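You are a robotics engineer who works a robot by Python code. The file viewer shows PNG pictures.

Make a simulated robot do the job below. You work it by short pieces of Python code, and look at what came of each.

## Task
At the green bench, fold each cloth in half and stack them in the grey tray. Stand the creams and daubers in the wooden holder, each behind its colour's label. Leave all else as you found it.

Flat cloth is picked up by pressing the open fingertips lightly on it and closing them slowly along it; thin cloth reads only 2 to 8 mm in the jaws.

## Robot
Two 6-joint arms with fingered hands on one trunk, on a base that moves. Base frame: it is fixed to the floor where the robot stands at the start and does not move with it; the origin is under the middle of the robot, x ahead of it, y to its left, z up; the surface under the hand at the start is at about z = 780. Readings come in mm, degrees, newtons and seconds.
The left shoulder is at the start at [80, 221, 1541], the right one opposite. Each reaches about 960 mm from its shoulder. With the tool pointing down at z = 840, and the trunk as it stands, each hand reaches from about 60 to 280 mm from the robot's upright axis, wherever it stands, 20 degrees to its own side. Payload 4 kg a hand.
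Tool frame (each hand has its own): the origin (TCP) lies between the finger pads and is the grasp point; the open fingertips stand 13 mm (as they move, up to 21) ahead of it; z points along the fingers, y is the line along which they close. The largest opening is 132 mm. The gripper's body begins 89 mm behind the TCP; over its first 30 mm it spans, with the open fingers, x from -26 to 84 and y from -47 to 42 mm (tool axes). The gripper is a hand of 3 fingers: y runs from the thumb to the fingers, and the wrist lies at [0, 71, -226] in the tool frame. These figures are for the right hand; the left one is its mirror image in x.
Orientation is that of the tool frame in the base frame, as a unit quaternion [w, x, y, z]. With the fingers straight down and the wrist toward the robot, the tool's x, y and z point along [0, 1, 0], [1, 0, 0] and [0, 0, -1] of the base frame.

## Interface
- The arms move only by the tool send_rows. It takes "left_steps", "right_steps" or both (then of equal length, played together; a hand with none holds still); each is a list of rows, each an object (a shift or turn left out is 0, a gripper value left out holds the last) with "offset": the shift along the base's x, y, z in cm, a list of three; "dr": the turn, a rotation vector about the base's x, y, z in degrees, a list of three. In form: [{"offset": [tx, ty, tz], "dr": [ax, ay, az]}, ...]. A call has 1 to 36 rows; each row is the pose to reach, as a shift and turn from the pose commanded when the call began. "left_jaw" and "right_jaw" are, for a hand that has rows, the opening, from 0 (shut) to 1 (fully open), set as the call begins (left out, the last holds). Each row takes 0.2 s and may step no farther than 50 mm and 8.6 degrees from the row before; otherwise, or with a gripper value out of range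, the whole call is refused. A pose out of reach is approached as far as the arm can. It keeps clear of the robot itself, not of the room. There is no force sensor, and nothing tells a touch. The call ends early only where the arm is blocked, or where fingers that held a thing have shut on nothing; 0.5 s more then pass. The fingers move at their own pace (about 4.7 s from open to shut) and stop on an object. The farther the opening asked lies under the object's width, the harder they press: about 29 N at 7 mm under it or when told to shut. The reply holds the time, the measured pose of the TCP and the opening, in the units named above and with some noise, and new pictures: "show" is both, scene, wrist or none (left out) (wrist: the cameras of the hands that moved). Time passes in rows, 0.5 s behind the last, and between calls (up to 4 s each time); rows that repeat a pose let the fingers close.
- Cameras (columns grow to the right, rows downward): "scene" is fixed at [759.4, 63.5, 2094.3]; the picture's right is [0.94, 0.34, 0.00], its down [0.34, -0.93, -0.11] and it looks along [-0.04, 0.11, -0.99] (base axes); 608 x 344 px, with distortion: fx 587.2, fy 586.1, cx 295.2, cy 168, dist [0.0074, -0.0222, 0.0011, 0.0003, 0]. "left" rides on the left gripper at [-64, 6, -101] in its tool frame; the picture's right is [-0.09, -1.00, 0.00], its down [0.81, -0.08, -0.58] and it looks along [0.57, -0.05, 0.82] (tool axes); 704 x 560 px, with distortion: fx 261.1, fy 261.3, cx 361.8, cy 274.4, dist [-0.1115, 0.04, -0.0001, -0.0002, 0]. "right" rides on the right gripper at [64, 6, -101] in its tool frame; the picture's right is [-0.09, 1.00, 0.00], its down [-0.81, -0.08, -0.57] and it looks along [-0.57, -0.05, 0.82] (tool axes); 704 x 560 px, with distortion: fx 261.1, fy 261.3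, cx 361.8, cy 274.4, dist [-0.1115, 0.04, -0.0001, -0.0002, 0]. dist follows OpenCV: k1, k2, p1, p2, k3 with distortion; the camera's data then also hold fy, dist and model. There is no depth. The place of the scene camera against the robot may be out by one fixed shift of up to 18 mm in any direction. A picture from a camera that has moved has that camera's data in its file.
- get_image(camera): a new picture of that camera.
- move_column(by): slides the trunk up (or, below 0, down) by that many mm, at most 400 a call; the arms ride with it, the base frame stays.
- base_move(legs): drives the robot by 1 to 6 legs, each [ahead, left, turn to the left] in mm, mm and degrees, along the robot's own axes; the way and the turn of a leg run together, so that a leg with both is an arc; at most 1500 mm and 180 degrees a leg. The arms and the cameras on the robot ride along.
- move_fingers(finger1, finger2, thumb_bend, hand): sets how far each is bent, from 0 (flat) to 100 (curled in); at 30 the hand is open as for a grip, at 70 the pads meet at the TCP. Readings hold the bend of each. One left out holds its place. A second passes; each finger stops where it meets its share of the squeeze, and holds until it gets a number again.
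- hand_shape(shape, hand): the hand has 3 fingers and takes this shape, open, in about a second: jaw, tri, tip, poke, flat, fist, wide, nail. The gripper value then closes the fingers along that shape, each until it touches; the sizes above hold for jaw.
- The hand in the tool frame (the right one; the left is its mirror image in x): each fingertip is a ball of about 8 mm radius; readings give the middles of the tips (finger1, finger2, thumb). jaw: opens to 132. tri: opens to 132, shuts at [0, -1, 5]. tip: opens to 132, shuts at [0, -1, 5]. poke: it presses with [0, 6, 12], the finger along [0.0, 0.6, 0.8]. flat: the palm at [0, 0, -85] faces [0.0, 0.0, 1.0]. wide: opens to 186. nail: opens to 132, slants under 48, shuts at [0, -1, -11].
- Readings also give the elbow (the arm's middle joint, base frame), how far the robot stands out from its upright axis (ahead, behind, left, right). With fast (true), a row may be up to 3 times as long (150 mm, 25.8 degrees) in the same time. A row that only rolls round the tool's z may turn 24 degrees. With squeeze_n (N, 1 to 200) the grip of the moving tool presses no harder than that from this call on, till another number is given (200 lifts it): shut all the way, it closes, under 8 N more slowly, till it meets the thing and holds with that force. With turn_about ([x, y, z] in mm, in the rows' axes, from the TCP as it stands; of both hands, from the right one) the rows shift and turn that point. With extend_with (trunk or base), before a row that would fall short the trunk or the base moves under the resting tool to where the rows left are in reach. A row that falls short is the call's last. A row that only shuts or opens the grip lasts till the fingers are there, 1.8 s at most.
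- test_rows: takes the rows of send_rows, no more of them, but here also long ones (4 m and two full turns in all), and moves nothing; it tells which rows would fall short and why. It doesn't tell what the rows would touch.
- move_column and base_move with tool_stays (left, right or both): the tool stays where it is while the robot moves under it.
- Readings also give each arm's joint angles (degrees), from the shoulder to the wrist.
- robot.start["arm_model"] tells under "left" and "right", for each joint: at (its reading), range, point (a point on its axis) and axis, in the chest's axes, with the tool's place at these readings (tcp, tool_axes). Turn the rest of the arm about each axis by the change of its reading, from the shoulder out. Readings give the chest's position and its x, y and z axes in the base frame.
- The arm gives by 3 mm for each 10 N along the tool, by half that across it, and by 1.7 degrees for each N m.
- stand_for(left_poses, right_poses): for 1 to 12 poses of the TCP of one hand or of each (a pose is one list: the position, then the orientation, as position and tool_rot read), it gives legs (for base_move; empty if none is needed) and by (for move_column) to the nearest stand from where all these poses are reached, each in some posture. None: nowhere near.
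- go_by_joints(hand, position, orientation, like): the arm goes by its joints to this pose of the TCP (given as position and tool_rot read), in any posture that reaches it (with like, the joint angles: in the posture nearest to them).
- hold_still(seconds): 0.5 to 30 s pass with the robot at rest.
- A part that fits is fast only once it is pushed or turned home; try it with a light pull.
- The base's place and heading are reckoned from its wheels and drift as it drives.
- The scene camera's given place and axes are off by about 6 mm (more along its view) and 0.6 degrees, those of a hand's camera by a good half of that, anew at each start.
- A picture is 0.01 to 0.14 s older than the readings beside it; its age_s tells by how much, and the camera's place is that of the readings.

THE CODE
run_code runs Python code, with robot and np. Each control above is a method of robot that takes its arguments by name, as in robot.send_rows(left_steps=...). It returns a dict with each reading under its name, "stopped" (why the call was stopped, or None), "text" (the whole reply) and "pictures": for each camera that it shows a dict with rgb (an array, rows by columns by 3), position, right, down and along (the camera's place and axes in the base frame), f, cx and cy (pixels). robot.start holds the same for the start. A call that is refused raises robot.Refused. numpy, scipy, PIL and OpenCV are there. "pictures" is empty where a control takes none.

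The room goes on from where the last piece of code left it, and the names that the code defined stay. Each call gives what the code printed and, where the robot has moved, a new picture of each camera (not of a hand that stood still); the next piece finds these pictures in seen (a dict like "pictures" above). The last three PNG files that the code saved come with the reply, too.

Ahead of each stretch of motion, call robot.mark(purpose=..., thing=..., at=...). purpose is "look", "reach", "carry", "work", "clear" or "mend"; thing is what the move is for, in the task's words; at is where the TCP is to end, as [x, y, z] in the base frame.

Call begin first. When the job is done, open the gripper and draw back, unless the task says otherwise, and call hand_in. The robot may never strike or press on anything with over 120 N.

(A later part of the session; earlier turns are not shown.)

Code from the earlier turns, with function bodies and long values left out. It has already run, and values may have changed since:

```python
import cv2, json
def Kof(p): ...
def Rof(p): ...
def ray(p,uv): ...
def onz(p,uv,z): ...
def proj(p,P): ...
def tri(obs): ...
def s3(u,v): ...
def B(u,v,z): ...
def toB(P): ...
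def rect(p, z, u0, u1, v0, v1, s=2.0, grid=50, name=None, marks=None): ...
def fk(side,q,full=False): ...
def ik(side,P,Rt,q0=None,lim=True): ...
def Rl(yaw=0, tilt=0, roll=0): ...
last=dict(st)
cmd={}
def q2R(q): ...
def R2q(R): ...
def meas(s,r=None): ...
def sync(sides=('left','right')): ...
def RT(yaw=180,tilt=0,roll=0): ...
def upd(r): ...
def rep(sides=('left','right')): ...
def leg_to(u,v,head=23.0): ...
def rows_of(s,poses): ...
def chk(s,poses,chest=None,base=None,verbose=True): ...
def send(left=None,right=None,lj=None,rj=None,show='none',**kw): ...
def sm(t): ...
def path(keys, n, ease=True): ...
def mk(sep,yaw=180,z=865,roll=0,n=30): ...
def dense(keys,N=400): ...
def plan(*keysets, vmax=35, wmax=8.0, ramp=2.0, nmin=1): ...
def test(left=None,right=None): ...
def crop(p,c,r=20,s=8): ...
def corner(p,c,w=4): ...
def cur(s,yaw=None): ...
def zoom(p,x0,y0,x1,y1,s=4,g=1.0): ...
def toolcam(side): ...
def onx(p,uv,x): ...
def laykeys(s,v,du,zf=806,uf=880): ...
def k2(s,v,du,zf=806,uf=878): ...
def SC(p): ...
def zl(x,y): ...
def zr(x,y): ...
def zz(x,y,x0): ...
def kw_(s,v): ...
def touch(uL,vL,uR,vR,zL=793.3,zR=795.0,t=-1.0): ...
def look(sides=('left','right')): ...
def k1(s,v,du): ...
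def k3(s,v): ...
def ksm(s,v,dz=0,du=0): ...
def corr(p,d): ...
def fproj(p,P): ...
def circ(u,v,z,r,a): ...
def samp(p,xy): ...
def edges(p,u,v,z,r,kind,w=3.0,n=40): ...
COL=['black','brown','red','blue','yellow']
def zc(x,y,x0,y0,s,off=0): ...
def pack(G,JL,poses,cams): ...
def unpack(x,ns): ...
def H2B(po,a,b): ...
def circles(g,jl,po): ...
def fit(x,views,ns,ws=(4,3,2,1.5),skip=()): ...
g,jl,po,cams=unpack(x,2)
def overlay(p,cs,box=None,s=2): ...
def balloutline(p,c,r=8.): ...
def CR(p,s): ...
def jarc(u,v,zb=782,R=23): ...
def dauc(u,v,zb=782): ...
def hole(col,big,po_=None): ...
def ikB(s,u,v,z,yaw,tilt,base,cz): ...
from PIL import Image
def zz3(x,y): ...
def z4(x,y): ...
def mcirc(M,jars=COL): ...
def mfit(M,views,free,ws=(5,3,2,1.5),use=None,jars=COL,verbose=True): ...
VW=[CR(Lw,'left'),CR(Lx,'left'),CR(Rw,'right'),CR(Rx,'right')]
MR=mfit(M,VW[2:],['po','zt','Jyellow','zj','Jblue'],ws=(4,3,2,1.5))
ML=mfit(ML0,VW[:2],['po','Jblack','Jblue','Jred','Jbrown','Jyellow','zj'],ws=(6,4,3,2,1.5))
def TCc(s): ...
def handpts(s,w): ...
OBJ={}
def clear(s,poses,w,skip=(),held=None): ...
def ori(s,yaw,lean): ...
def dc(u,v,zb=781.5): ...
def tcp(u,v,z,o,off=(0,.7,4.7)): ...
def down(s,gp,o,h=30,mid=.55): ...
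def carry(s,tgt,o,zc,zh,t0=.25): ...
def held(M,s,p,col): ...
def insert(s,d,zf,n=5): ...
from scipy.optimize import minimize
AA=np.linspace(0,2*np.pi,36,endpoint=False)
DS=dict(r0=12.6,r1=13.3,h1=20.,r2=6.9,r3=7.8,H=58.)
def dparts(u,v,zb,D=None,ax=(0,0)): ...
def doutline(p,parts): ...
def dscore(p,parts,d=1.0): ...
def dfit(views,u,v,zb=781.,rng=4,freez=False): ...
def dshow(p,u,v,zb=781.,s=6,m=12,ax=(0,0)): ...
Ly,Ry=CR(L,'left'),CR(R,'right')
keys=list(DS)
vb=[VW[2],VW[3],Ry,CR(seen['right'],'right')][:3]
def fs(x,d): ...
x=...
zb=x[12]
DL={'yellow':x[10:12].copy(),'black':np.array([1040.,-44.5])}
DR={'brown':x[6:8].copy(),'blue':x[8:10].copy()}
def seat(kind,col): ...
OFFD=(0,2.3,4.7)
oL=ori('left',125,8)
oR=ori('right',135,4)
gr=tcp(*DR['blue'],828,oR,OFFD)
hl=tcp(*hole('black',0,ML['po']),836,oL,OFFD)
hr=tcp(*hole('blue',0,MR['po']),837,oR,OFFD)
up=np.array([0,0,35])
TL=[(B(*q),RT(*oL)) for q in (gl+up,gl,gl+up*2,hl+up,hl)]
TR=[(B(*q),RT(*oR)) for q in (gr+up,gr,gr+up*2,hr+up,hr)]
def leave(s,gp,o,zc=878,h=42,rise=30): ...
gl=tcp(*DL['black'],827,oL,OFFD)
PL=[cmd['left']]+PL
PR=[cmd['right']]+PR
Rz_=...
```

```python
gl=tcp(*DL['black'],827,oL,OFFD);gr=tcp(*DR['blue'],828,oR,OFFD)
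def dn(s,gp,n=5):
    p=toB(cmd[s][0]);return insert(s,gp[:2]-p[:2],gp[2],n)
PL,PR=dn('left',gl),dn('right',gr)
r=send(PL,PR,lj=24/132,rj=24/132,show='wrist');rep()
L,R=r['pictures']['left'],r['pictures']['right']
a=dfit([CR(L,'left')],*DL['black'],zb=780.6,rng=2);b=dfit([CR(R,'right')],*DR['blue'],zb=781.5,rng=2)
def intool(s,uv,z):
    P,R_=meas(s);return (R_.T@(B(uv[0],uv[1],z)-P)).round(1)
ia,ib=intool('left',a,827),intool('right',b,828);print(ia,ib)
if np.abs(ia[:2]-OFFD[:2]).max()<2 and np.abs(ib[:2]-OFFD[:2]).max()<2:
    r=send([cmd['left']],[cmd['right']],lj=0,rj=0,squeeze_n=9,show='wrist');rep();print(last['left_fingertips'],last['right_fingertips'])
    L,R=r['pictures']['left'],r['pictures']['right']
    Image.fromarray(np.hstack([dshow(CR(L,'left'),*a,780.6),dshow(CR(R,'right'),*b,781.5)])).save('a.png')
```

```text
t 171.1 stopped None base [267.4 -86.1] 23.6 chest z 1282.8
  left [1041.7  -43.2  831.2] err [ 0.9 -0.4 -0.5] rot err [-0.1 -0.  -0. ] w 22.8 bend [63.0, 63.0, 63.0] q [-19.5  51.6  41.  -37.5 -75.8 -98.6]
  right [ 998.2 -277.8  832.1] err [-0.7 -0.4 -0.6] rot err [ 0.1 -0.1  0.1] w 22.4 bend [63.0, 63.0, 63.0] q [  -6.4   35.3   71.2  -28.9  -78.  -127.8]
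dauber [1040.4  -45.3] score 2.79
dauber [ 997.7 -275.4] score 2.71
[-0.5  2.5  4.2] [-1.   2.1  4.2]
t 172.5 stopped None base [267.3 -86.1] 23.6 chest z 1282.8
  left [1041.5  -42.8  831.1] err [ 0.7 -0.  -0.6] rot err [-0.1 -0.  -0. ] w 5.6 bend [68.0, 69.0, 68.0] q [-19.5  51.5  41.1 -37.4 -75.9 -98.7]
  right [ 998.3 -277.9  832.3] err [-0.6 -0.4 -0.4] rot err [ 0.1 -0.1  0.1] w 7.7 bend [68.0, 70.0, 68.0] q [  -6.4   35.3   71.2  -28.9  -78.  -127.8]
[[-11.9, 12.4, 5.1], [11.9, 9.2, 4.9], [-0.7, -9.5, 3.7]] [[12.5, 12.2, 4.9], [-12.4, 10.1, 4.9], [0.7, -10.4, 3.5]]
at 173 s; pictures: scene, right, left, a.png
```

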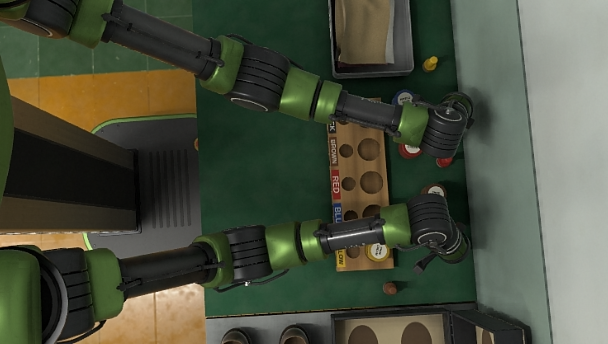

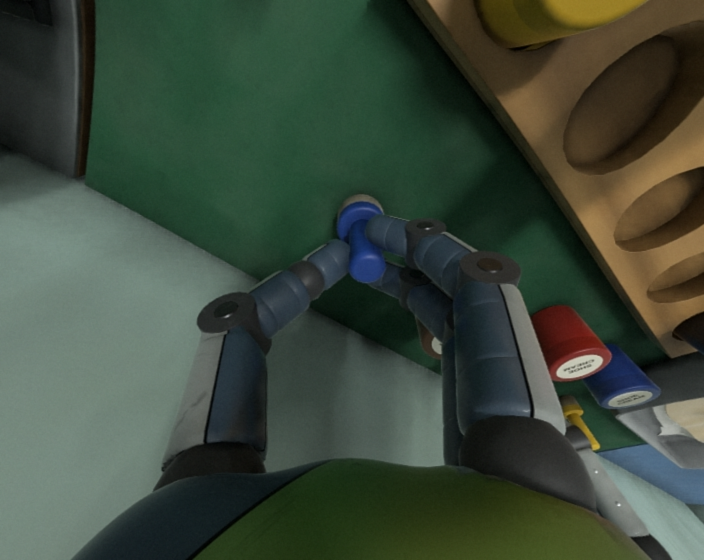

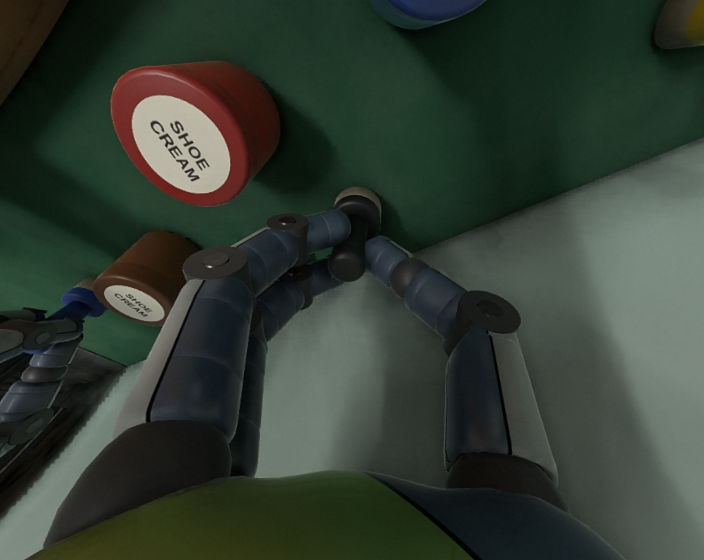

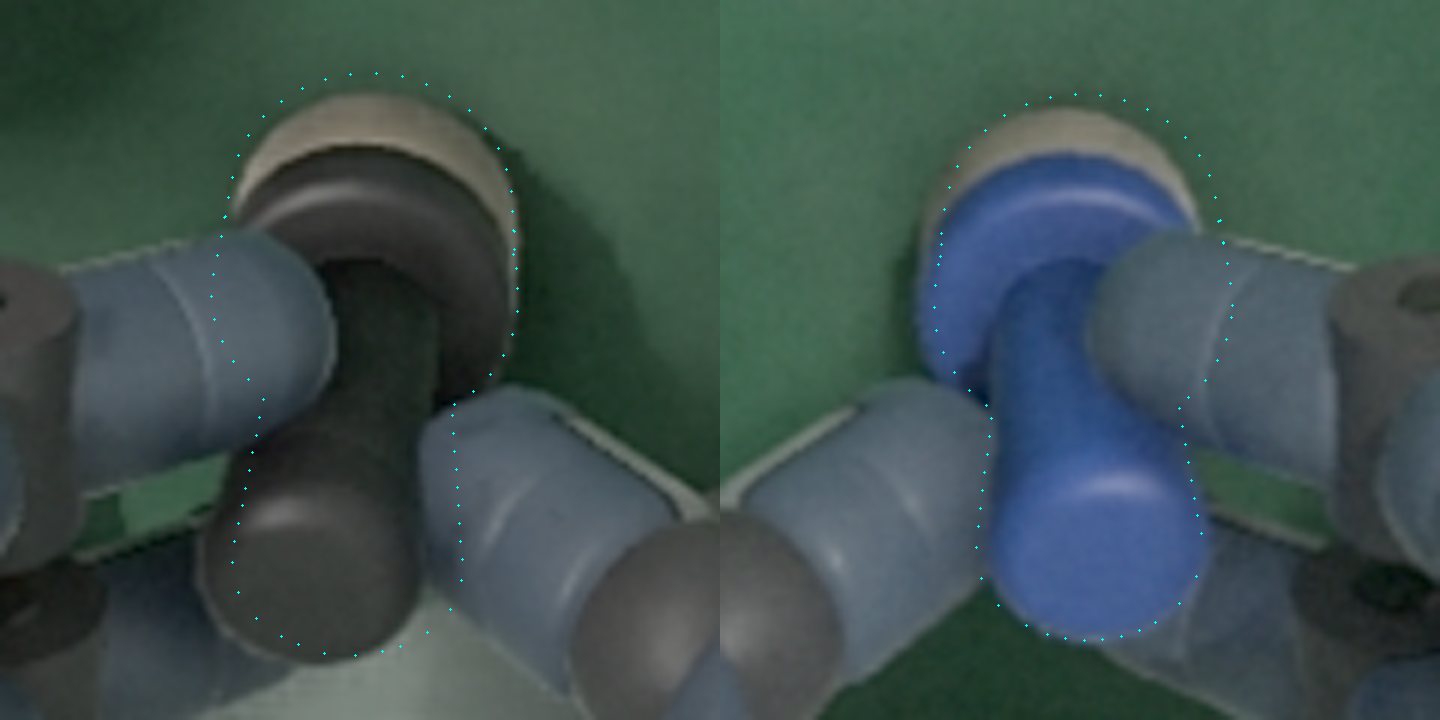

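```python
OFFD=(0,3.5,4.7)
hl=tcp(*hole('black',0,ML['po']),836,oL,(0,1,4.7));hr=tcp(*hole('blue',0,MR['po']),837,oR,(0,1,4.7))
def carry(s,tgt,o,zc,zh,t0=.25,f0=.72,f1=.95,g1=.55):
    c=np.array(cur(s,o[0]));t=np.array(tgt[:2]);d=t-c[:2];o=np.array(o)
    return [(0,*c),(t0,*(c[:2]+d*.03),c[2]+(zc-c[2])*f0,*c[3:]),(.5,*(c[:2]+d*.42),zc,*((c[3:]+o)/2)),(.8,*(c[:2]+d*f1),zh+(zc-zh)*g1,*o),(1,*t,zh,*o)]
PL,PR=plan(carry('left',hl,oL,907,866,f0=.65,f1=.97,g1=.85),carry('right',hr,oR,888,867),vmax=34,ramp=2)
chk('left',PL);chk('right',PR)
clear('left',PL,8,skip=('Dblack',),held=(14,51));clear('right',PR,8,skip=('Dblue',),held=(14,51))
print([toB(p[0]).round() for p in PL])
if test(PL,PR):
    robot.mark(purpose='carry',thing='black dauber (left hand) and blue dauber (right hand)',at=[float(x) for x in B(hl[0],hl[1],841)])
    r=send(PL,PR,show='wrist');rep();print(last['left_fingertips'],last['right_fingertips'])
    L,R=r['pictures']['left'],r['pictures']['right']
    Image.fromarray(np.hstack([zoom(L,300,130,420,290,6,.65),zoom(R,300,130,420,290,6,.65)])).save('a.png')
```

```text
left n 11 maxstep 33.3 0.0 ikerr 0.0 qmin [ -22.9   15.9   40.7  -39.  -106.2 -118.2] qmax [-19.3  52.3 109.2 -36.2 -76.2 -99.2] end [ -22.9   15.9  107.6  -38.3 -102.5 -115. ]
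right n 11 maxstep 27.8 0.0 ikerr 0.0 qmin [ -16.3   14.4   70.2  -33.3  -99.2 -132.2] qmax [  -6.5   36.9  110.4  -28.7  -78.4 -127.9] end [ -16.3   14.4  110.3  -33.2  -98.4 -129.6]
left clear {'held-Jblack': 13, 'wall': 15, 'Jred': 23, 'held-Jred': 23, 'Dred': 24}
right clear {'held-Jyellow': 17, 'Jyellow': 41, 'Jbrown': 42, 'wall': 47, 'holder': 48}
[array([1041.,  -43.,  840.]), array([1038.,  -42.,  865.]), array([1021.,  -39.,  891.]), array([990., -32., 901.]), array([958., -26., 907.]), array([926., -19., 907.]), array([893., -12., 906.]), array([860.,  -5., 904.]), array([829.,   1., 899.]), array([825.,   2., 874.]), array([825.,   2., 866.])]
t 175.4 stopped None base [267.4 -86.1] 23.6 chest z 1282.9
  left [824.2   2.1 866. ] err [-0.4  0.1  0. ] rot err [-0.1 -0.  -0. ] w 5.6 bend [68.0, 69.0, 68.0] q [ -23.1   15.6  108.2  -38.4 -102.9 -114.9]
  right [ 825.5 -223.6  866.8] err [-0.3  0.4 -0.2] rot err [ 0.1 -0.1 -0. ] w 7.3 bend [68.0, 70.0, 68.0] q [ -16.2   13.9  111.1  -33.1  -98.4 -129.6]
[[-11.9, 12.4, 5.1], [11.9, 9.2, 4.9], [0.4, -10.2, 3.7]] [[12.5, 12.2, 4.9], [-12.4, 10.1, 4.9], [0.7, -10.4, 3.5]]
at 175 s; pictures: scene, right, left, a.png
```

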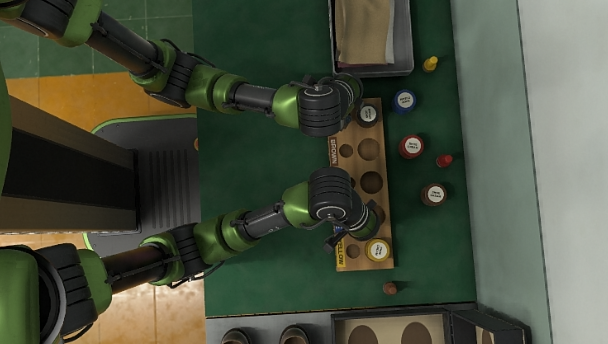

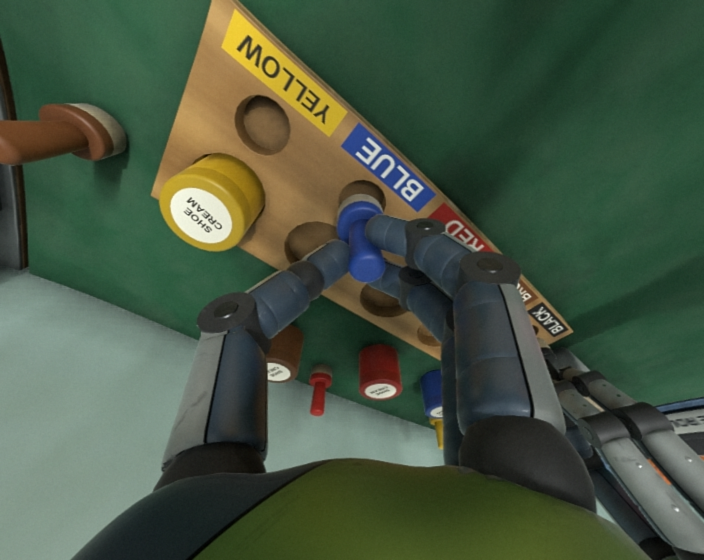

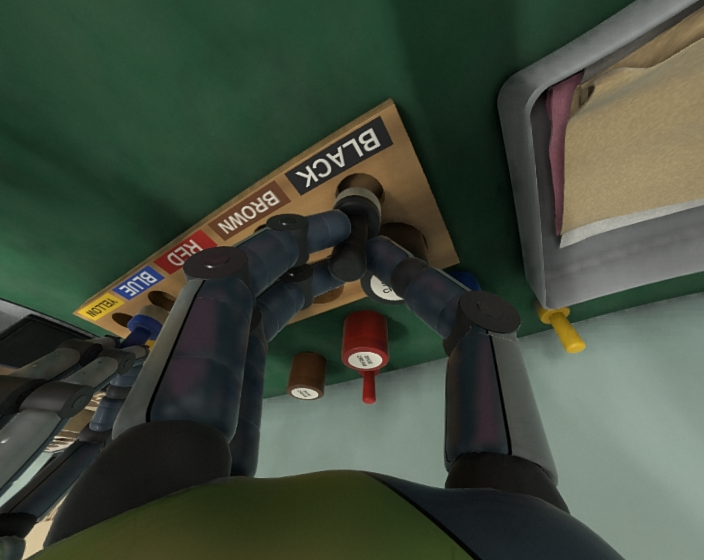

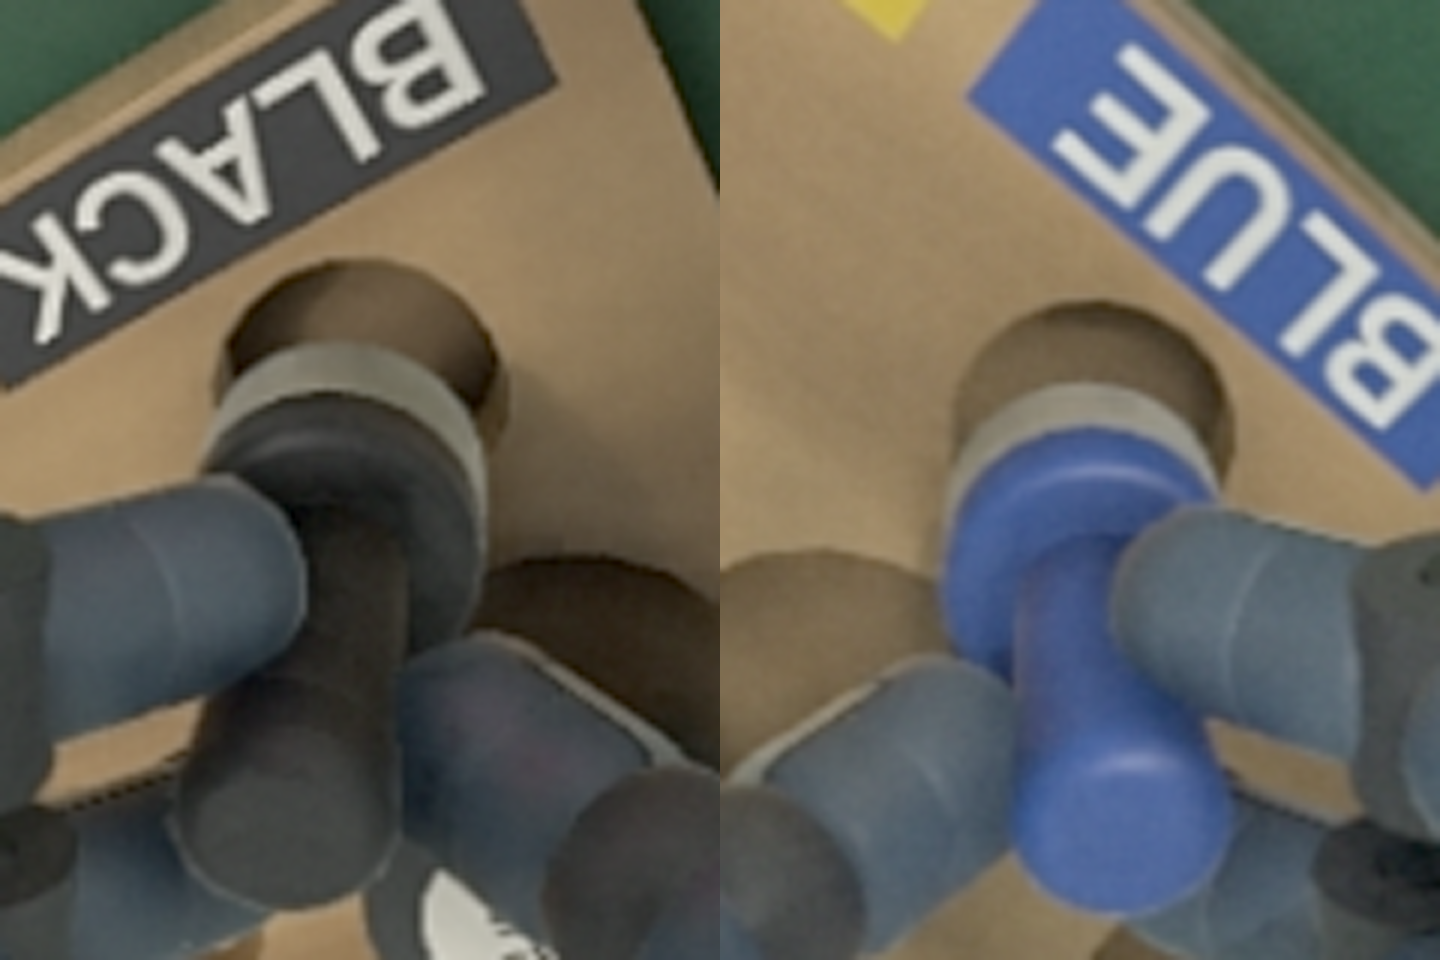

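```python
def dheld(s,p,zb,u,v,ax=(0,0)):
    P,R_=meas(s);tips=[P+R_@np.array(t) for t in last[s+'_fingertips']]
    w=last[s+'_width'];H=handpts(s,w)[:54];X=P+H[:,:3]@R_.T;c=fproj(p,X);rad=H[:,3]*p['f']/np.linalg.norm(X-p['position'],axis=1)+1.5
    def sc(x,d):
        X,Nn,W=doutline(p,dparts(x[0],x[1],zb,ax=x[2:]/60));ok=(np.linalg.norm(X[:,None]-c[None],axis=2)>rad[None]*.8).all(1)
        X,Nn,W=X[ok],Nn[ok],W[ok];a=np.sqrt(np.clip(samp(p,(X+Nn*d)[:,None])[:,0],0,None));b=np.sqrt(np.clip(samp(p,(X-Nn*d)[:,None])[:,0],0,None))
        return -(np.minimum(np.linalg.norm(a-b,axis=1),3)*W).sum()/W.sum()
    best=None
    for du,dv in ((0,0),(1.5,0),(-1.5,0),(0,1.5),(0,-1.5)):
        x=np.array([u+du,v+dv,ax[0]-du,ax[1]-dv],float)
        for d in (1.6,1.):
            x=minimize(sc,x,args=(d,),method='Nelder-Mead',options=dict(xatol=.15,fatol=3e-3,maxfev=120,initial_simplex=np.vstack([x,x+np.eye(4)*1.]))).x
        if best is None or sc(x,1.)<best[0]: best=(sc(x,1.),x)
    x=best[1];print(s,'foot',x[:2].round(1),'top-foot',x[2:].round(1),'score',round(-best[0],2));return x
Lh_,Rh_=CR(L,'left'),CR(R,'right')
a=mfit(ML,[Lh_],['po'],jars=[],verbose=True);b=mfit(MR,[Rh_],['po'],jars=[])
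print(hole('black',0,a['po']),hole('blue',0,b['po']),hole('black',0,ML['po']),hole('blue',0,MR['po']))
xa=dheld('left',Lh_,815.5,824.5,0.5,(-1.5,-2.5));xb=dheld('right',Rh_,816,826.5,-224,(-2,2))
def both(p,x,zb,h,zt):
    o=dshow(p,x[0],x[1],zb,ax=x[2:]/60);X,_,_=doutline(p,dparts(x[0],x[1],zb,ax=x[2:]/60));c=(X.min(0)+X.max(0))/2
    x0=int(np.clip(c[0]-60,0,584));y0=int(np.clip(c[1]-60,0,440))
    for q in (fproj(p,circ(*h,zt,g['Rs'],AA))-[x0,y0]+.5)*6-.5: cv2.circle(o,(int(round(q[0])),int(round(q[1]))),2,(255,0,255),-1)
    return o
Image.fromarray(np.hstack([both(Lh_,xa,815.5,hole('black',0,a['po']),a['zt'][0]),both(Rh_,xb,816,hole('blue',0,b['po']),b['zt'][0])])).save('a.png')
```

```text
obs [(0, 1, 19), (0, 2, 12), (0, 7, 19), (0, 9, 20)] med 0.12
{'po': array([ 874.3, -146.9,   -0.4])}
obs [(0, 2, 14), (0, 4, 19), (0, 6, 17), (0, 7, 23), (0, 8, 22), (0, 9, 40)] med 0.18
{'po': array([ 876.4, -149.4,   -0.4])}
[824.5   0.6] [ 825.1 -222.6] [824.6   0.8] [ 825.4 -223.1]
left foot [825.5  -0.6] top-foot [-2.8 -2.1] score 2.3
right foot [ 827.2 -221.9] top-foot [-2.9  0.6] score 2.2
at 175 s; pictures: a.png
```

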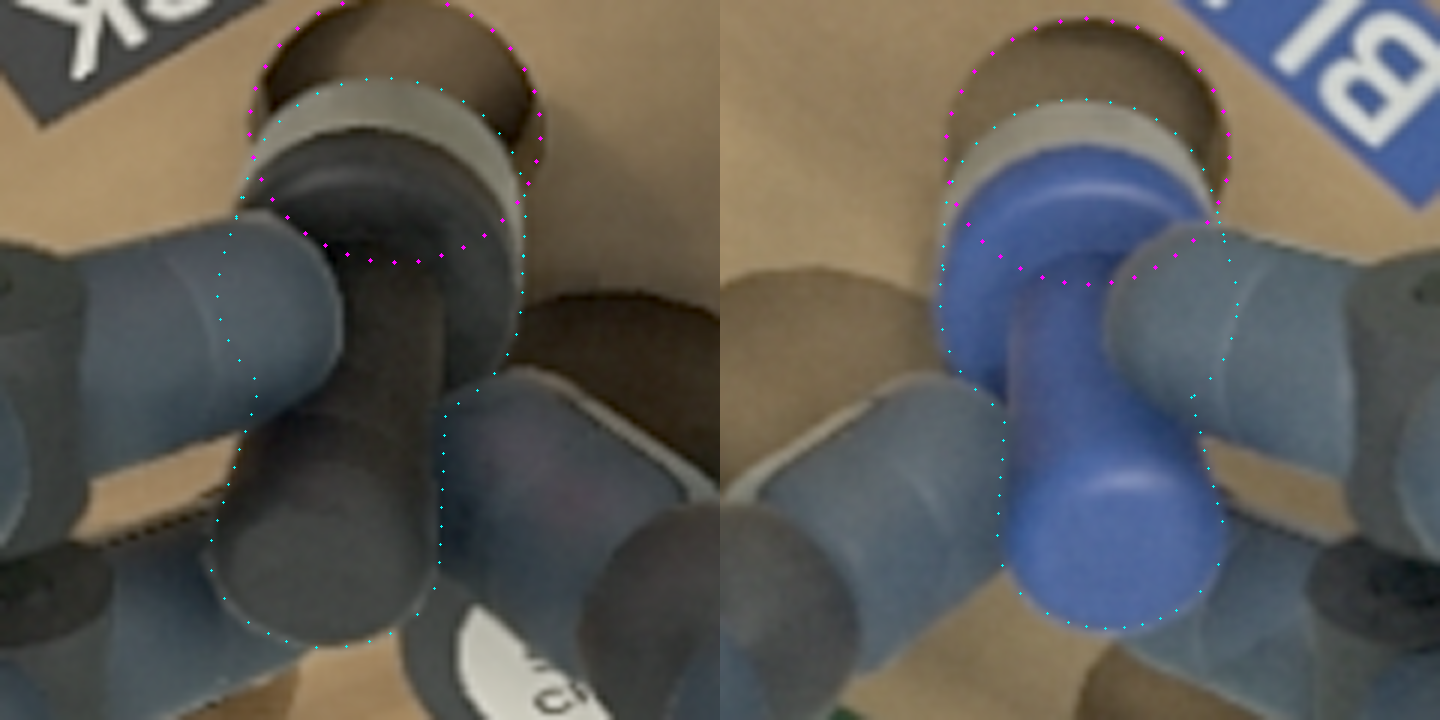

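```python
da=hole('black',0,a['po'])-(xa[:2]+xa[2:]*.1);db=hole('blue',0,b['po'])-(xb[:2]+xb[2:]*.1);print(da,db)
PL=insert('left',da,840.7);PR=insert('right',db,841.8)
r=send(PL,PR,show='wrist');rep();print(last['left_fingertips'],last['right_fingertips'])
L,R=r['pictures']['left'],r['pictures']['right']
Image.fromarray(np.hstack([zoom(L,300,130,420,290,6,.65),zoom(R,300,130,420,290,6,.65)])).save('a.png')
```

```text
[-0.7  1.4] [-1.8 -0.7]
t 176.7 stopped None base [267.3 -86.1] 23.6 chest z 1282.9
  left [824.1   3.8 840.8] err [0.3 0.4 0.1] rot err [-0.1 -0.  -0. ] w 5.6 bend [68.0, 69.0, 68.0] q [ -22.9   13.9  106.   -37.8  -99.7 -112.6]
  right [ 823.5 -224.6  841.5] err [-0.5  0.1 -0.3] rot err [ 0.1 -0.1 -0. ] w 7.0 bend [68.0, 70.0, 68.0] q [ -16.2   11.9  109.2  -32.9  -95.1 -127.5]
[[-11.9, 12.4, 5.1], [11.9, 9.2, 4.9], [0.4, -10.2, 3.7]] [[12.5, 12.2, 4.9], [-12.4, 10.1, 4.9], [0.7, -10.4, 3.5]]
at 177 s; pictures: scene, right, left, a.png
```

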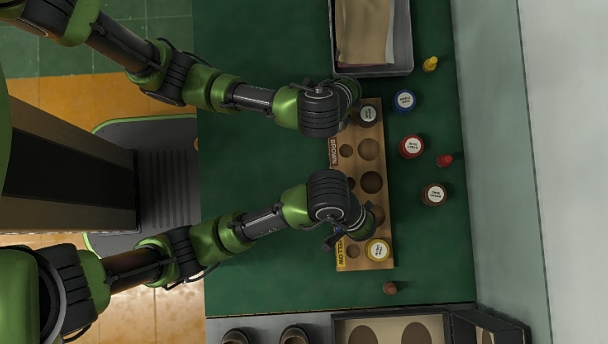

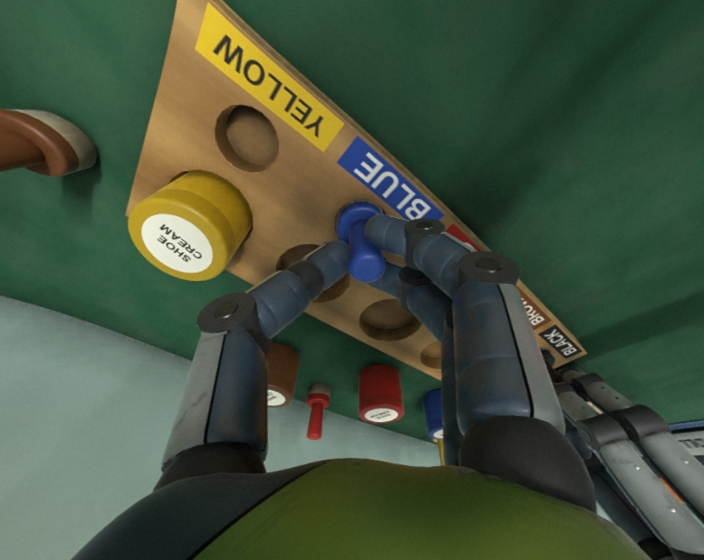

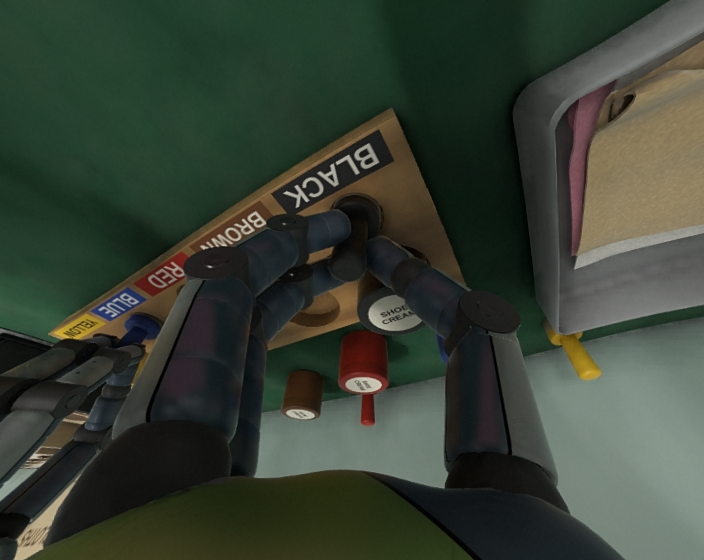

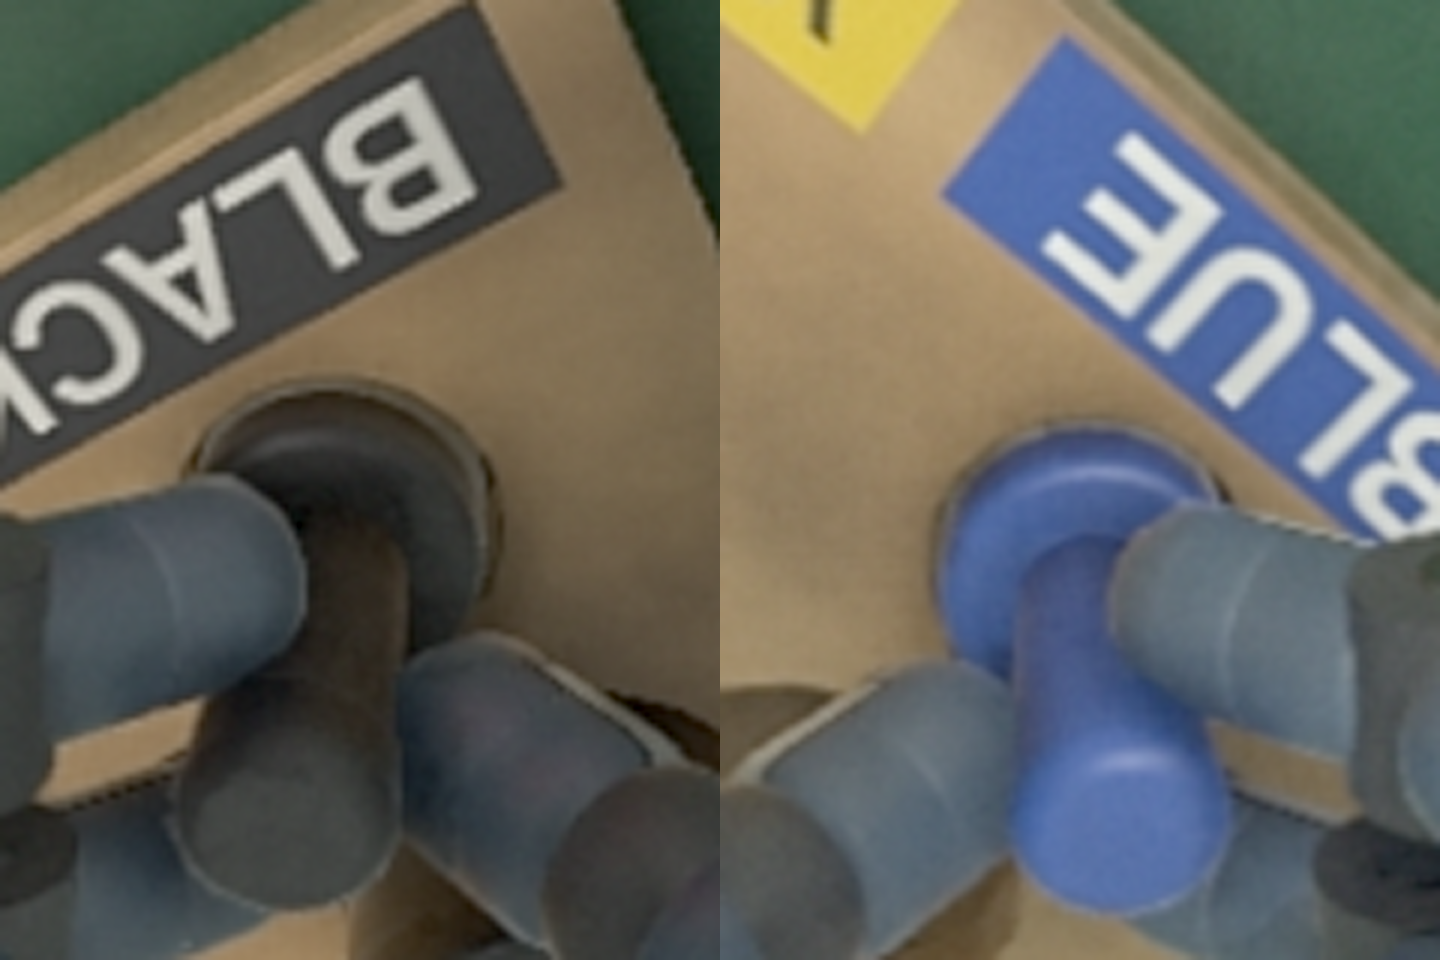

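```python
seat('D','black');seat('D','blue')
MR=mfit(MR,[Ry,Rz_,Rh_,VW[3]],['Jbrown','Jred'],use=[11,12],ws=(4,3,2))
oR=ori('right',130,5);oL=ori('left',140,9)
gr=tcp(*MR['Jbrown'],819.3,oR);gl=tcp(*DL['yellow'],827,oL,(0,3,4.7))
def go(s,gp,o,zc=885,rise=30,h=38):
    c=np.array(cur(s,o[0]));t=np.array(gp[:2]);d=t-c[:2];o=np.array(o)
    return [(0,*c),(.17,*(c[:2]+d*.01),c[2]+rise,*c[3:]),(.45,*(c[:2]+d*.48),zc,*(c[3:]*.5+o*.5)),(.76,*(t-d*.012),gp[2]+h,*o),(1,*gp,*o)]
def easy(s,pl):
    P,R_=cmd[s];return [(P+[0,0,.4],R_),(P+[0,0,1.5],R_)]+pl
PL,PR=plan(leave('left',gl,oL,zc=890,h=45),go('right',gr,oR),vmax=34,ramp=2)
PL=easy('left',PL);PR=easy('right',PR)
chk('left',PL);chk('right',PR);clear('left',PL[2:],24);clear('right',PR[2:6],30);clear('right',PR[5:],60);print([toB(p[0]).round() for p in PR])
clear('left',[(B(*gl),RT(*oL))],24)
if test(PL,PR):
    robot.mark(purpose='reach',thing='brown cream (right hand); yellow dauber (left hand)',at=[float(x) for x in B(*gr)])
    r=send(PL,PR,lj=24/132,rj=60/132,show='wrist');rep()
    L,R=r['pictures']['left'],r['pictures']['right']
    b=mfit(MR,[CR(R,'right')],['Jbrown','zj'],use=[11]);print(intool('right',b['Jbrown'],819.3))
    DL['yellow']=dfit([CR(L,'left')],*DL['yellow'],zb=780.6,rng=2)
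```

```text
obs [(0, 11, 40), (2, 11, 24), (2, 12, 40), (3, 11, 25), (3, 12, 15)] med 0.19
{'Jbrown': array([1009.1, -186.2]), 'Jred': array([969.6, -76.9])}
left n 13 maxstep 33.3 2.4 ikerr 0.0 qmin [ -22.7   14.3   67.8  -38.2 -102.7 -133.5] qmax [  -3.9   41.   107.5  -21.8  -74.1 -112.7] end [  -3.9   41.    67.8  -21.8  -74.1 -133.5]
right n 13 maxstep 33.3 1.0 ikerr 0.0 qmin [ -16.2   12.6   57.6  -34.6  -99.  -130.1] qmax [ -14.8   42.3  110.2  -32.9  -78.6 -112.2] end [ -14.8   41.9   57.6  -34.6  -78.6 -112.2]
left clear {'Dblack': 3, 'Jblack': 15, 'wall': 17, 'Dyellow': 24, 'holder': 28}
right clear {'Dblue': 7, 'Jyellow': 29, 'holder': 31, 'Jbrown': 92, 'Jred': 118}
right clear {'Jbrown': 7, 'Jred': 36, 'Dblue': 38, 'wall': 39, 'Dred': 45}
[array([ 824., -225.,  842.]), array([ 824., -225.,  843.]), array([ 824., -225.,  850.]), array([ 827., -224.,  873.]), array([ 859., -218.,  881.]), array([ 891., -211.,  884.]), array([ 922., -205.,  885.]), array([ 954., -198.,  881.]), array([ 986., -192.,  874.]), array([1007., -187.,  862.]), array([1009., -187.,  846.]), array([1009., -187.,  830.]), array([1009., -187.,  824.])]
left clear {'Dyellow': 5, 'tray': 6, 'wall': 17, 'Jblue': 45, 'holder': 97}
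t 181.4 stopped None base [267.3 -86.1] 23.6 chest z 1282.8
  left [1031.5  115.2  875.8] err [ 0.2  0.9 -0.8] rot err [-0.2  0.  -0. ] w 23.4 bend [62.0, 63.0, 63.0] q [  -3.9   40.1   69.9  -21.6  -75.  -133.8]
  right [1009.1 -186.6  823.3] err [-0.1  0.4 -0.7] rot err [-0.3  0.3 -0. ] w 59.1 bend [52.0, 52.0, 52.0] q [ -14.9   40.9   59.8  -34.7  -79.7 -113. ]
obs [(0, 11, 40)] med 0.08
{'Jbrown': array([1010.8, -184.7]), 'zj': array([829.7])}
[-2.2  0.3  4.2]
dauber [1028.8  110.2] score 3.52
at 181 s; pictures: scene, right, left
```

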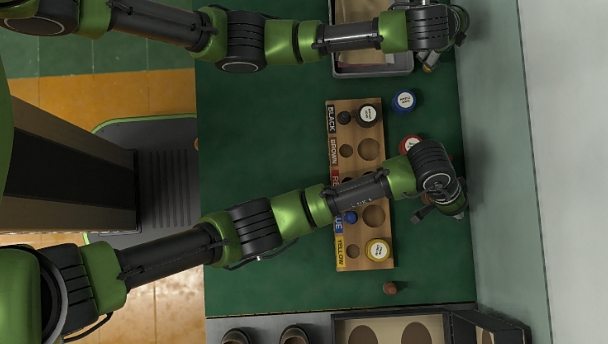

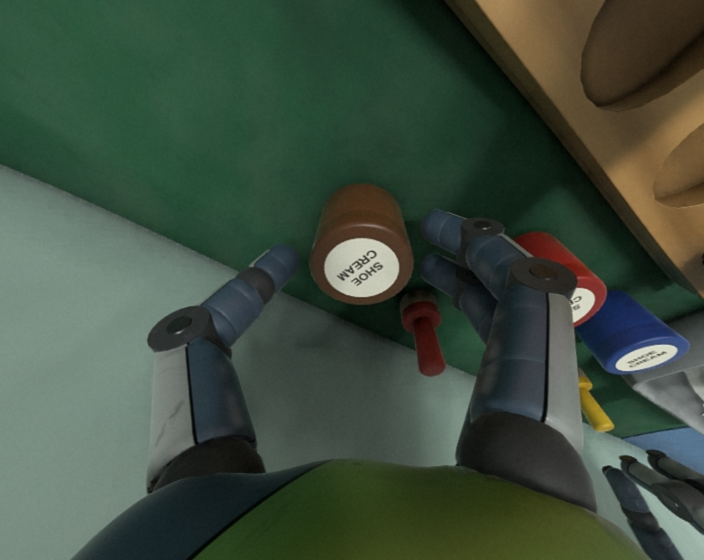

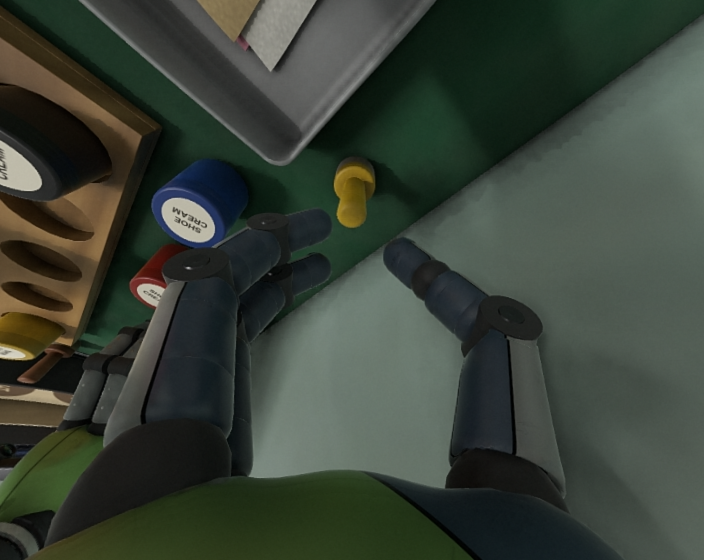

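```python
def jar_to_hover(s,col,o,M,zc=885,zh=857,o2=None,**kw):
    o2=o2 or o
    r=send(**{s:[cmd[s]],s[0]+'j':0},squeeze_n=12);print('w',last[s+'_width'],last[s+'_fingertips'])
    assert 37<last[s+'_width']<46
    zg=meas(s)[0][2]
    h=tcp(*hole(col,1,M['po']),0,o2)
    pl=plan(carry(s,h,o2,zc,zh,**kw),vmax=34,ramp=2)
    chk(s,pl);clear(s,pl,42,skip=('J'+col,),held=(23,zg-781))
    assert test(**{s:pl})
    robot.mark(purpose='carry',thing=col+' cream',at=[float(x) for x in B(h[0],h[1],zg+9.5)])
    r=send(**{s:pl},show='wrist');rep((s,))
    p=CR(r['pictures'][s],s)
    N=mfit(held(M,s,p,col),[p],['po','J'+col,'zj'],jars=[col]);d=hole(col,1,N['po'])-N['J'+col];print('hole',hole(col,1,N['po']),'corr',d,'zg',zg)
    Image.fromarray(overlay(p,mcirc(N,[col])+[(*N['J'+col],N['zj'][0]-49,22)],(160,40,560,340),3)).save('a.png')
    return N,d,zg
pl=plan(carry('right',tcp(*hole('brown',1,MR['po']),0,oR),oR,885,857),vmax=34,ramp=2);clear('right',pl,42,skip=('Jbrown',),held=(23,43));print(test(right=pl))
N,d,zg=jar_to_hover('right','brown',oR,MR)
```

```text
right clear {'held-Jred': 18, 'Jblack': 19, 'held-Jblack': 30, 'Dblack': 37, 'holder': 38}
True
w 41.6 [[11.6, 27.7, 5.1], [-11.7, 29.6, 5.2], [0.4, -29.0, 3.7]]
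right n 9 maxstep 32.2 0.0 ikerr 0.0 qmin [ -29.9   28.9   59.5  -39.3 -100.1 -116.6] qmax [ -14.9   42.    86.5  -34.2  -80.  -109.8] end [ -29.9   28.9   85.9  -39.2  -99.4 -109.8]
right clear {'held-Jred': 18, 'Jblack': 19, 'held-Jblack': 30, 'Dblack': 37, 'holder': 38}
t 185.2 stopped None base [267.4 -86.1] 23.6 chest z 1282.8
  right [877.  -76.3 856.2] err [-0.2  0.7 -0.8] rot err [-0.2  0.1 -0. ] w 41.3 bend [58.0, 57.0, 57.0] q [ -30.2   28.4   86.8  -39.5  -99.8 -109.9]
obs [(0, 1, 12), (0, 2, 19), (0, 3, 40), (0, 4, 40), (0, 5, 30), (0, 6, 20), (0, 10, 32)] med 0.32
{'po': array([ 876.9, -148.1,   -0.3]), 'Jbrown': array([878.5, -74.5]), 'zj': array([863.1])}
hole [877.3 -74.6] corr [-1.1 -0.1] zg 823.0
at 185 s; pictures: scene, right, a.png
```

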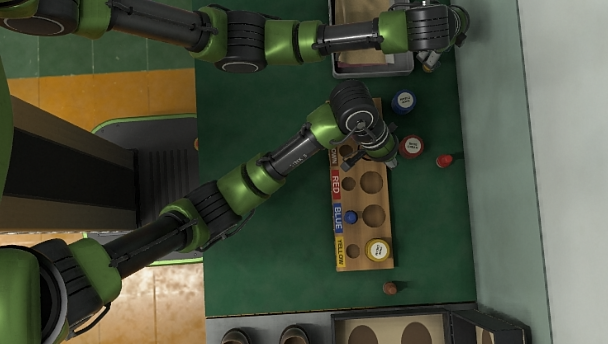

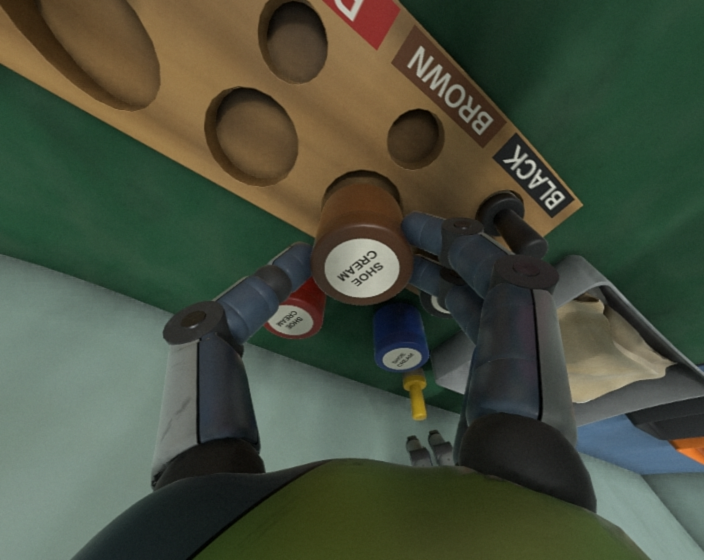

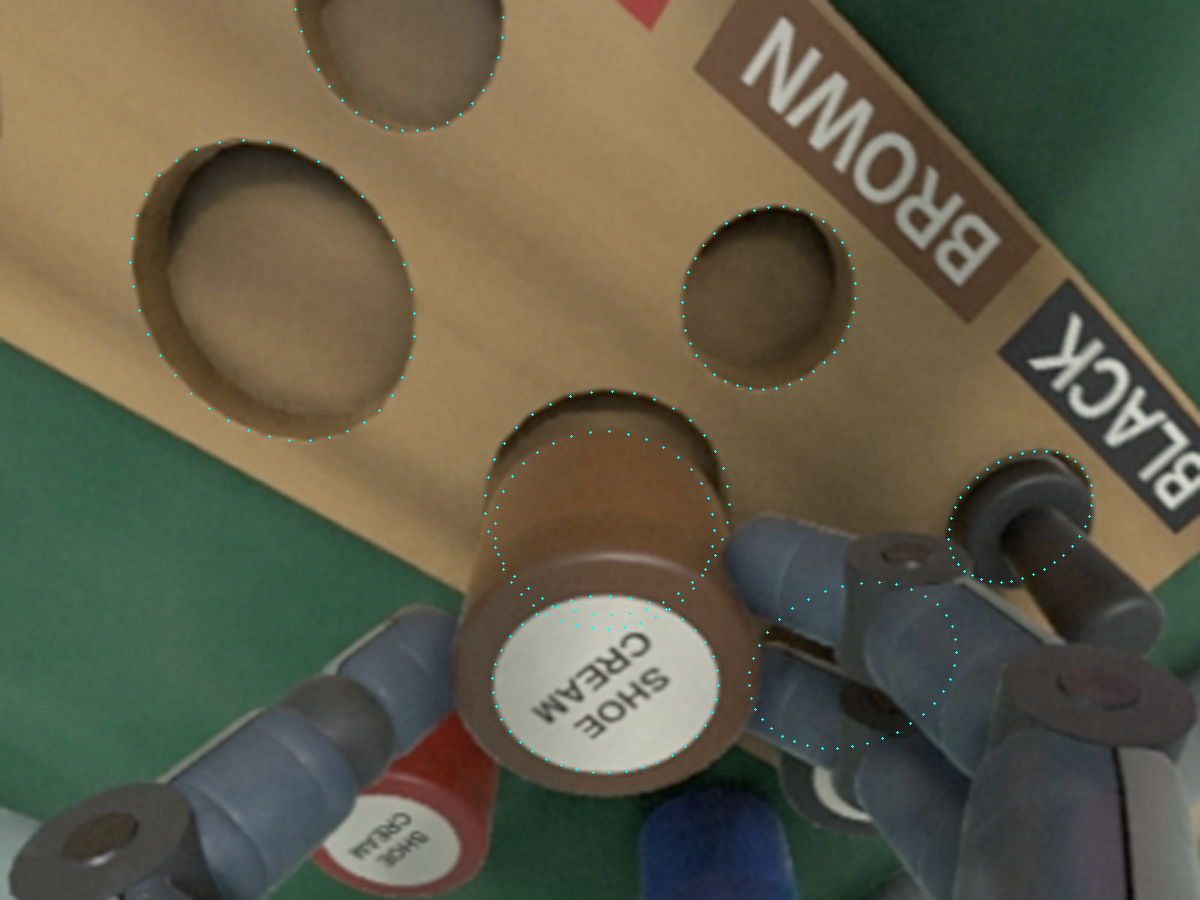

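```python
def jar_in(s,col,N,d,zg):
    pl=insert(s,d,zg+9.8);r=send(**{s:pl},show='wrist');rep((s,))
    p=CR(r['pictures'][s],s);K=mfit(held(N,s,p,col),[p],['J'+col,'zj'],jars=[col],use=[10],verbose=False)
    print('hole',hole(col,1,N['po']));ok=K['zj'][0]<841.5 and abs(meas(s)[0][2]-cmd[s][0][2])<1.5
    if ok: seat('J',col)
    return ok
MR['po']=N['po']
if jar_in('right','brown',N,d,zg):
    gr=tcp(*(MR['Jred']+[1,1.5]),819.3,oR)
    pl=[cmd['right']]+plan(go('right',gr,oR,zc=872,h=34),vmax=30,ramp=2)
    chk('right',pl);clear('right',pl,58);print([toB(p[0]).round() for p in pl])
    if test(right=pl):
        robot.mark(purpose='reach',thing='red cream',at=[float(x) for x in B(*gr)])
        r=send(right=pl,rj=58/132,show='wrist');rep(('right',))
        R=r['pictures']['right'];b=mfit(MR,[CR(R,'right')],['Jred','zj'],use=[12]);print(intool('right',b['Jred'],819.3))
```

```text
t 187.1 stopped None base [267.3 -86.1] 23.6 chest z 1282.8
  right [875.7 -76.3 832.6] err [-0.3  0.8 -0.2] rot err [-0.2  0.1 -0. ] w 41.3 bend [58.0, 57.0, 57.0] q [ -30.2   27.2   84.8  -39.1  -97.3 -107.8]
{'Jbrown': array([877.4, -74.4]), 'zj': array([839.4])}
hole [877.3 -74.6]
right n 9 maxstep 27.0 0.0 ikerr 0.0 qmin [ -29.9   27.7   57.   -39.2  -99.7 -110.5] qmax [ -25.6   42.7   86.2  -37.5  -84.7 -103.4] end [ -25.6   42.3   57.   -37.7  -84.7 -103.4]
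right clear {'Jbrown': 5, 'Jred': 6, 'Jblack': 8, 'holder': 14, 'Dblack': 23}
[array([876., -77., 833.]), array([876., -77., 840.]), array([877., -77., 860.]), array([899., -77., 870.]), array([926., -77., 872.]), array([953., -76., 867.]), array([970., -76., 851.]), array([971., -76., 831.]), array([971., -76., 824.])]
t 190.3 stopped None base [267.3 -86.1] 23.6 chest z 1282.8
  right [970.9 -76.3 822.9] err [ 0.2 -0.1 -1.1] rot err [-0.2  0.1 -0. ] w 57.4 bend [52.0, 53.0, 52.0] q [ -25.7   41.5   58.7  -37.8  -85.4 -103.9]
obs [(0, 12, 40)] med 0.06
{'Jred': array([970.7, -75.4]), 'zj': array([829.7])}
[-0.2  0.8  3.6]
at 190 s; pictures: scene, right
```

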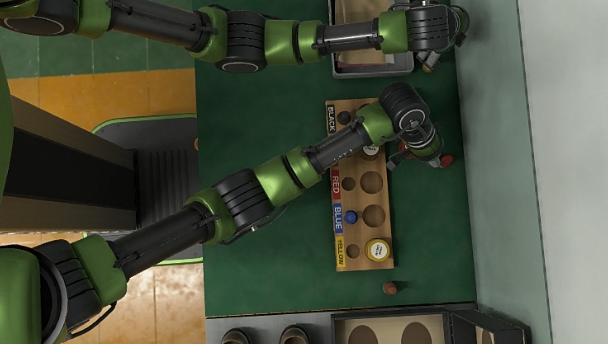

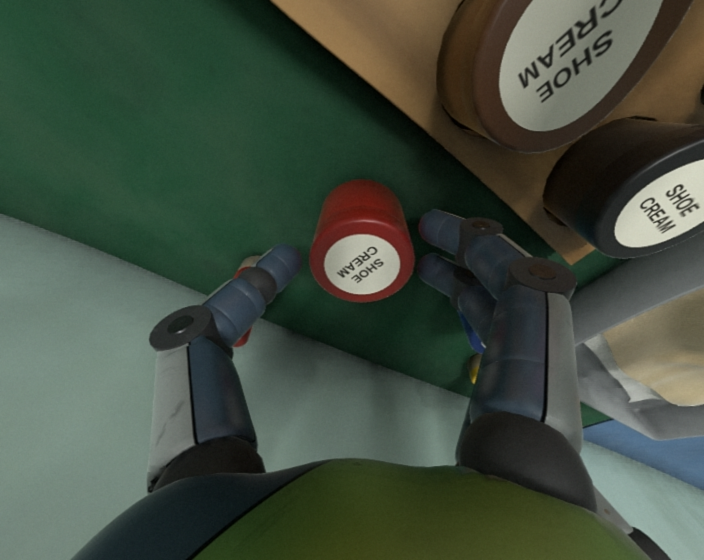

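```python
pl=plan(carry('right',tcp(*hole('red',1,MR['po']),0,oR),oR,882,857),vmax=34,ramp=2);clear('right',pl,42,skip=('Jred',),held=(23,43));print([toB(p[0]).round() for p in pl])
N,d,zg=jar_to_hover('right','red',oR,MR,zc=882)
```

```text
right clear {'held-Jbrown': 14, 'Jbrown': 18, 'holder': 24, 'Dred': 31, 'Jblue': 34}
[array([971., -76., 831.]), array([970., -77., 853.]), array([958., -86., 875.]), array([ 936., -103.,  882.]), array([ 914., -120.,  880.]), array([ 892., -138.,  875.]), array([ 878., -148.,  864.]), array([ 877., -149.,  857.])]
w 41.6 [[12.2, 29.1, 5.6], [-11.9, 28.0, 4.8], [0.1, -28.9, 4.3]]
right n 8 maxstep 28.7 0.0 ikerr 0.0 qmin [ -25.6   24.1   58.3  -37.6  -99.  -117.2] qmax [ -22.9   42.5   94.   -37.1  -85.7 -104.1] end [ -22.9   24.1   93.7  -37.1  -97.9 -116.6]
right clear {'held-Jbrown': 14, 'Jbrown': 18, 'holder': 24, 'Dred': 31, 'Jblue': 34}
t 194.1 stopped None base [267.4 -86.1] 23.6 chest z 1282.8
  right [ 877.3 -149.   856.6] err [ 0.2 -0.1 -0.4] rot err [-0.1  0.  -0. ] w 41.3 bend [57.0, 58.0, 57.0] q [ -23.    23.7   94.6  -37.3  -98.2 -116.9]
obs [(0, 1, 12), (0, 3, 31), (0, 4, 20), (0, 5, 40), (0, 6, 40), (0, 10, 31)] med 0.24
{'po': array([ 876.8, -149. ,   -0.3]), 'Jred': array([ 877.5, -148.1]), 'zj': array([863.3])}
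hole [ 876.8 -149. ] corr [-0.7 -0.9] zg 822.5
at 194 s; pictures: scene, right, a.png
```

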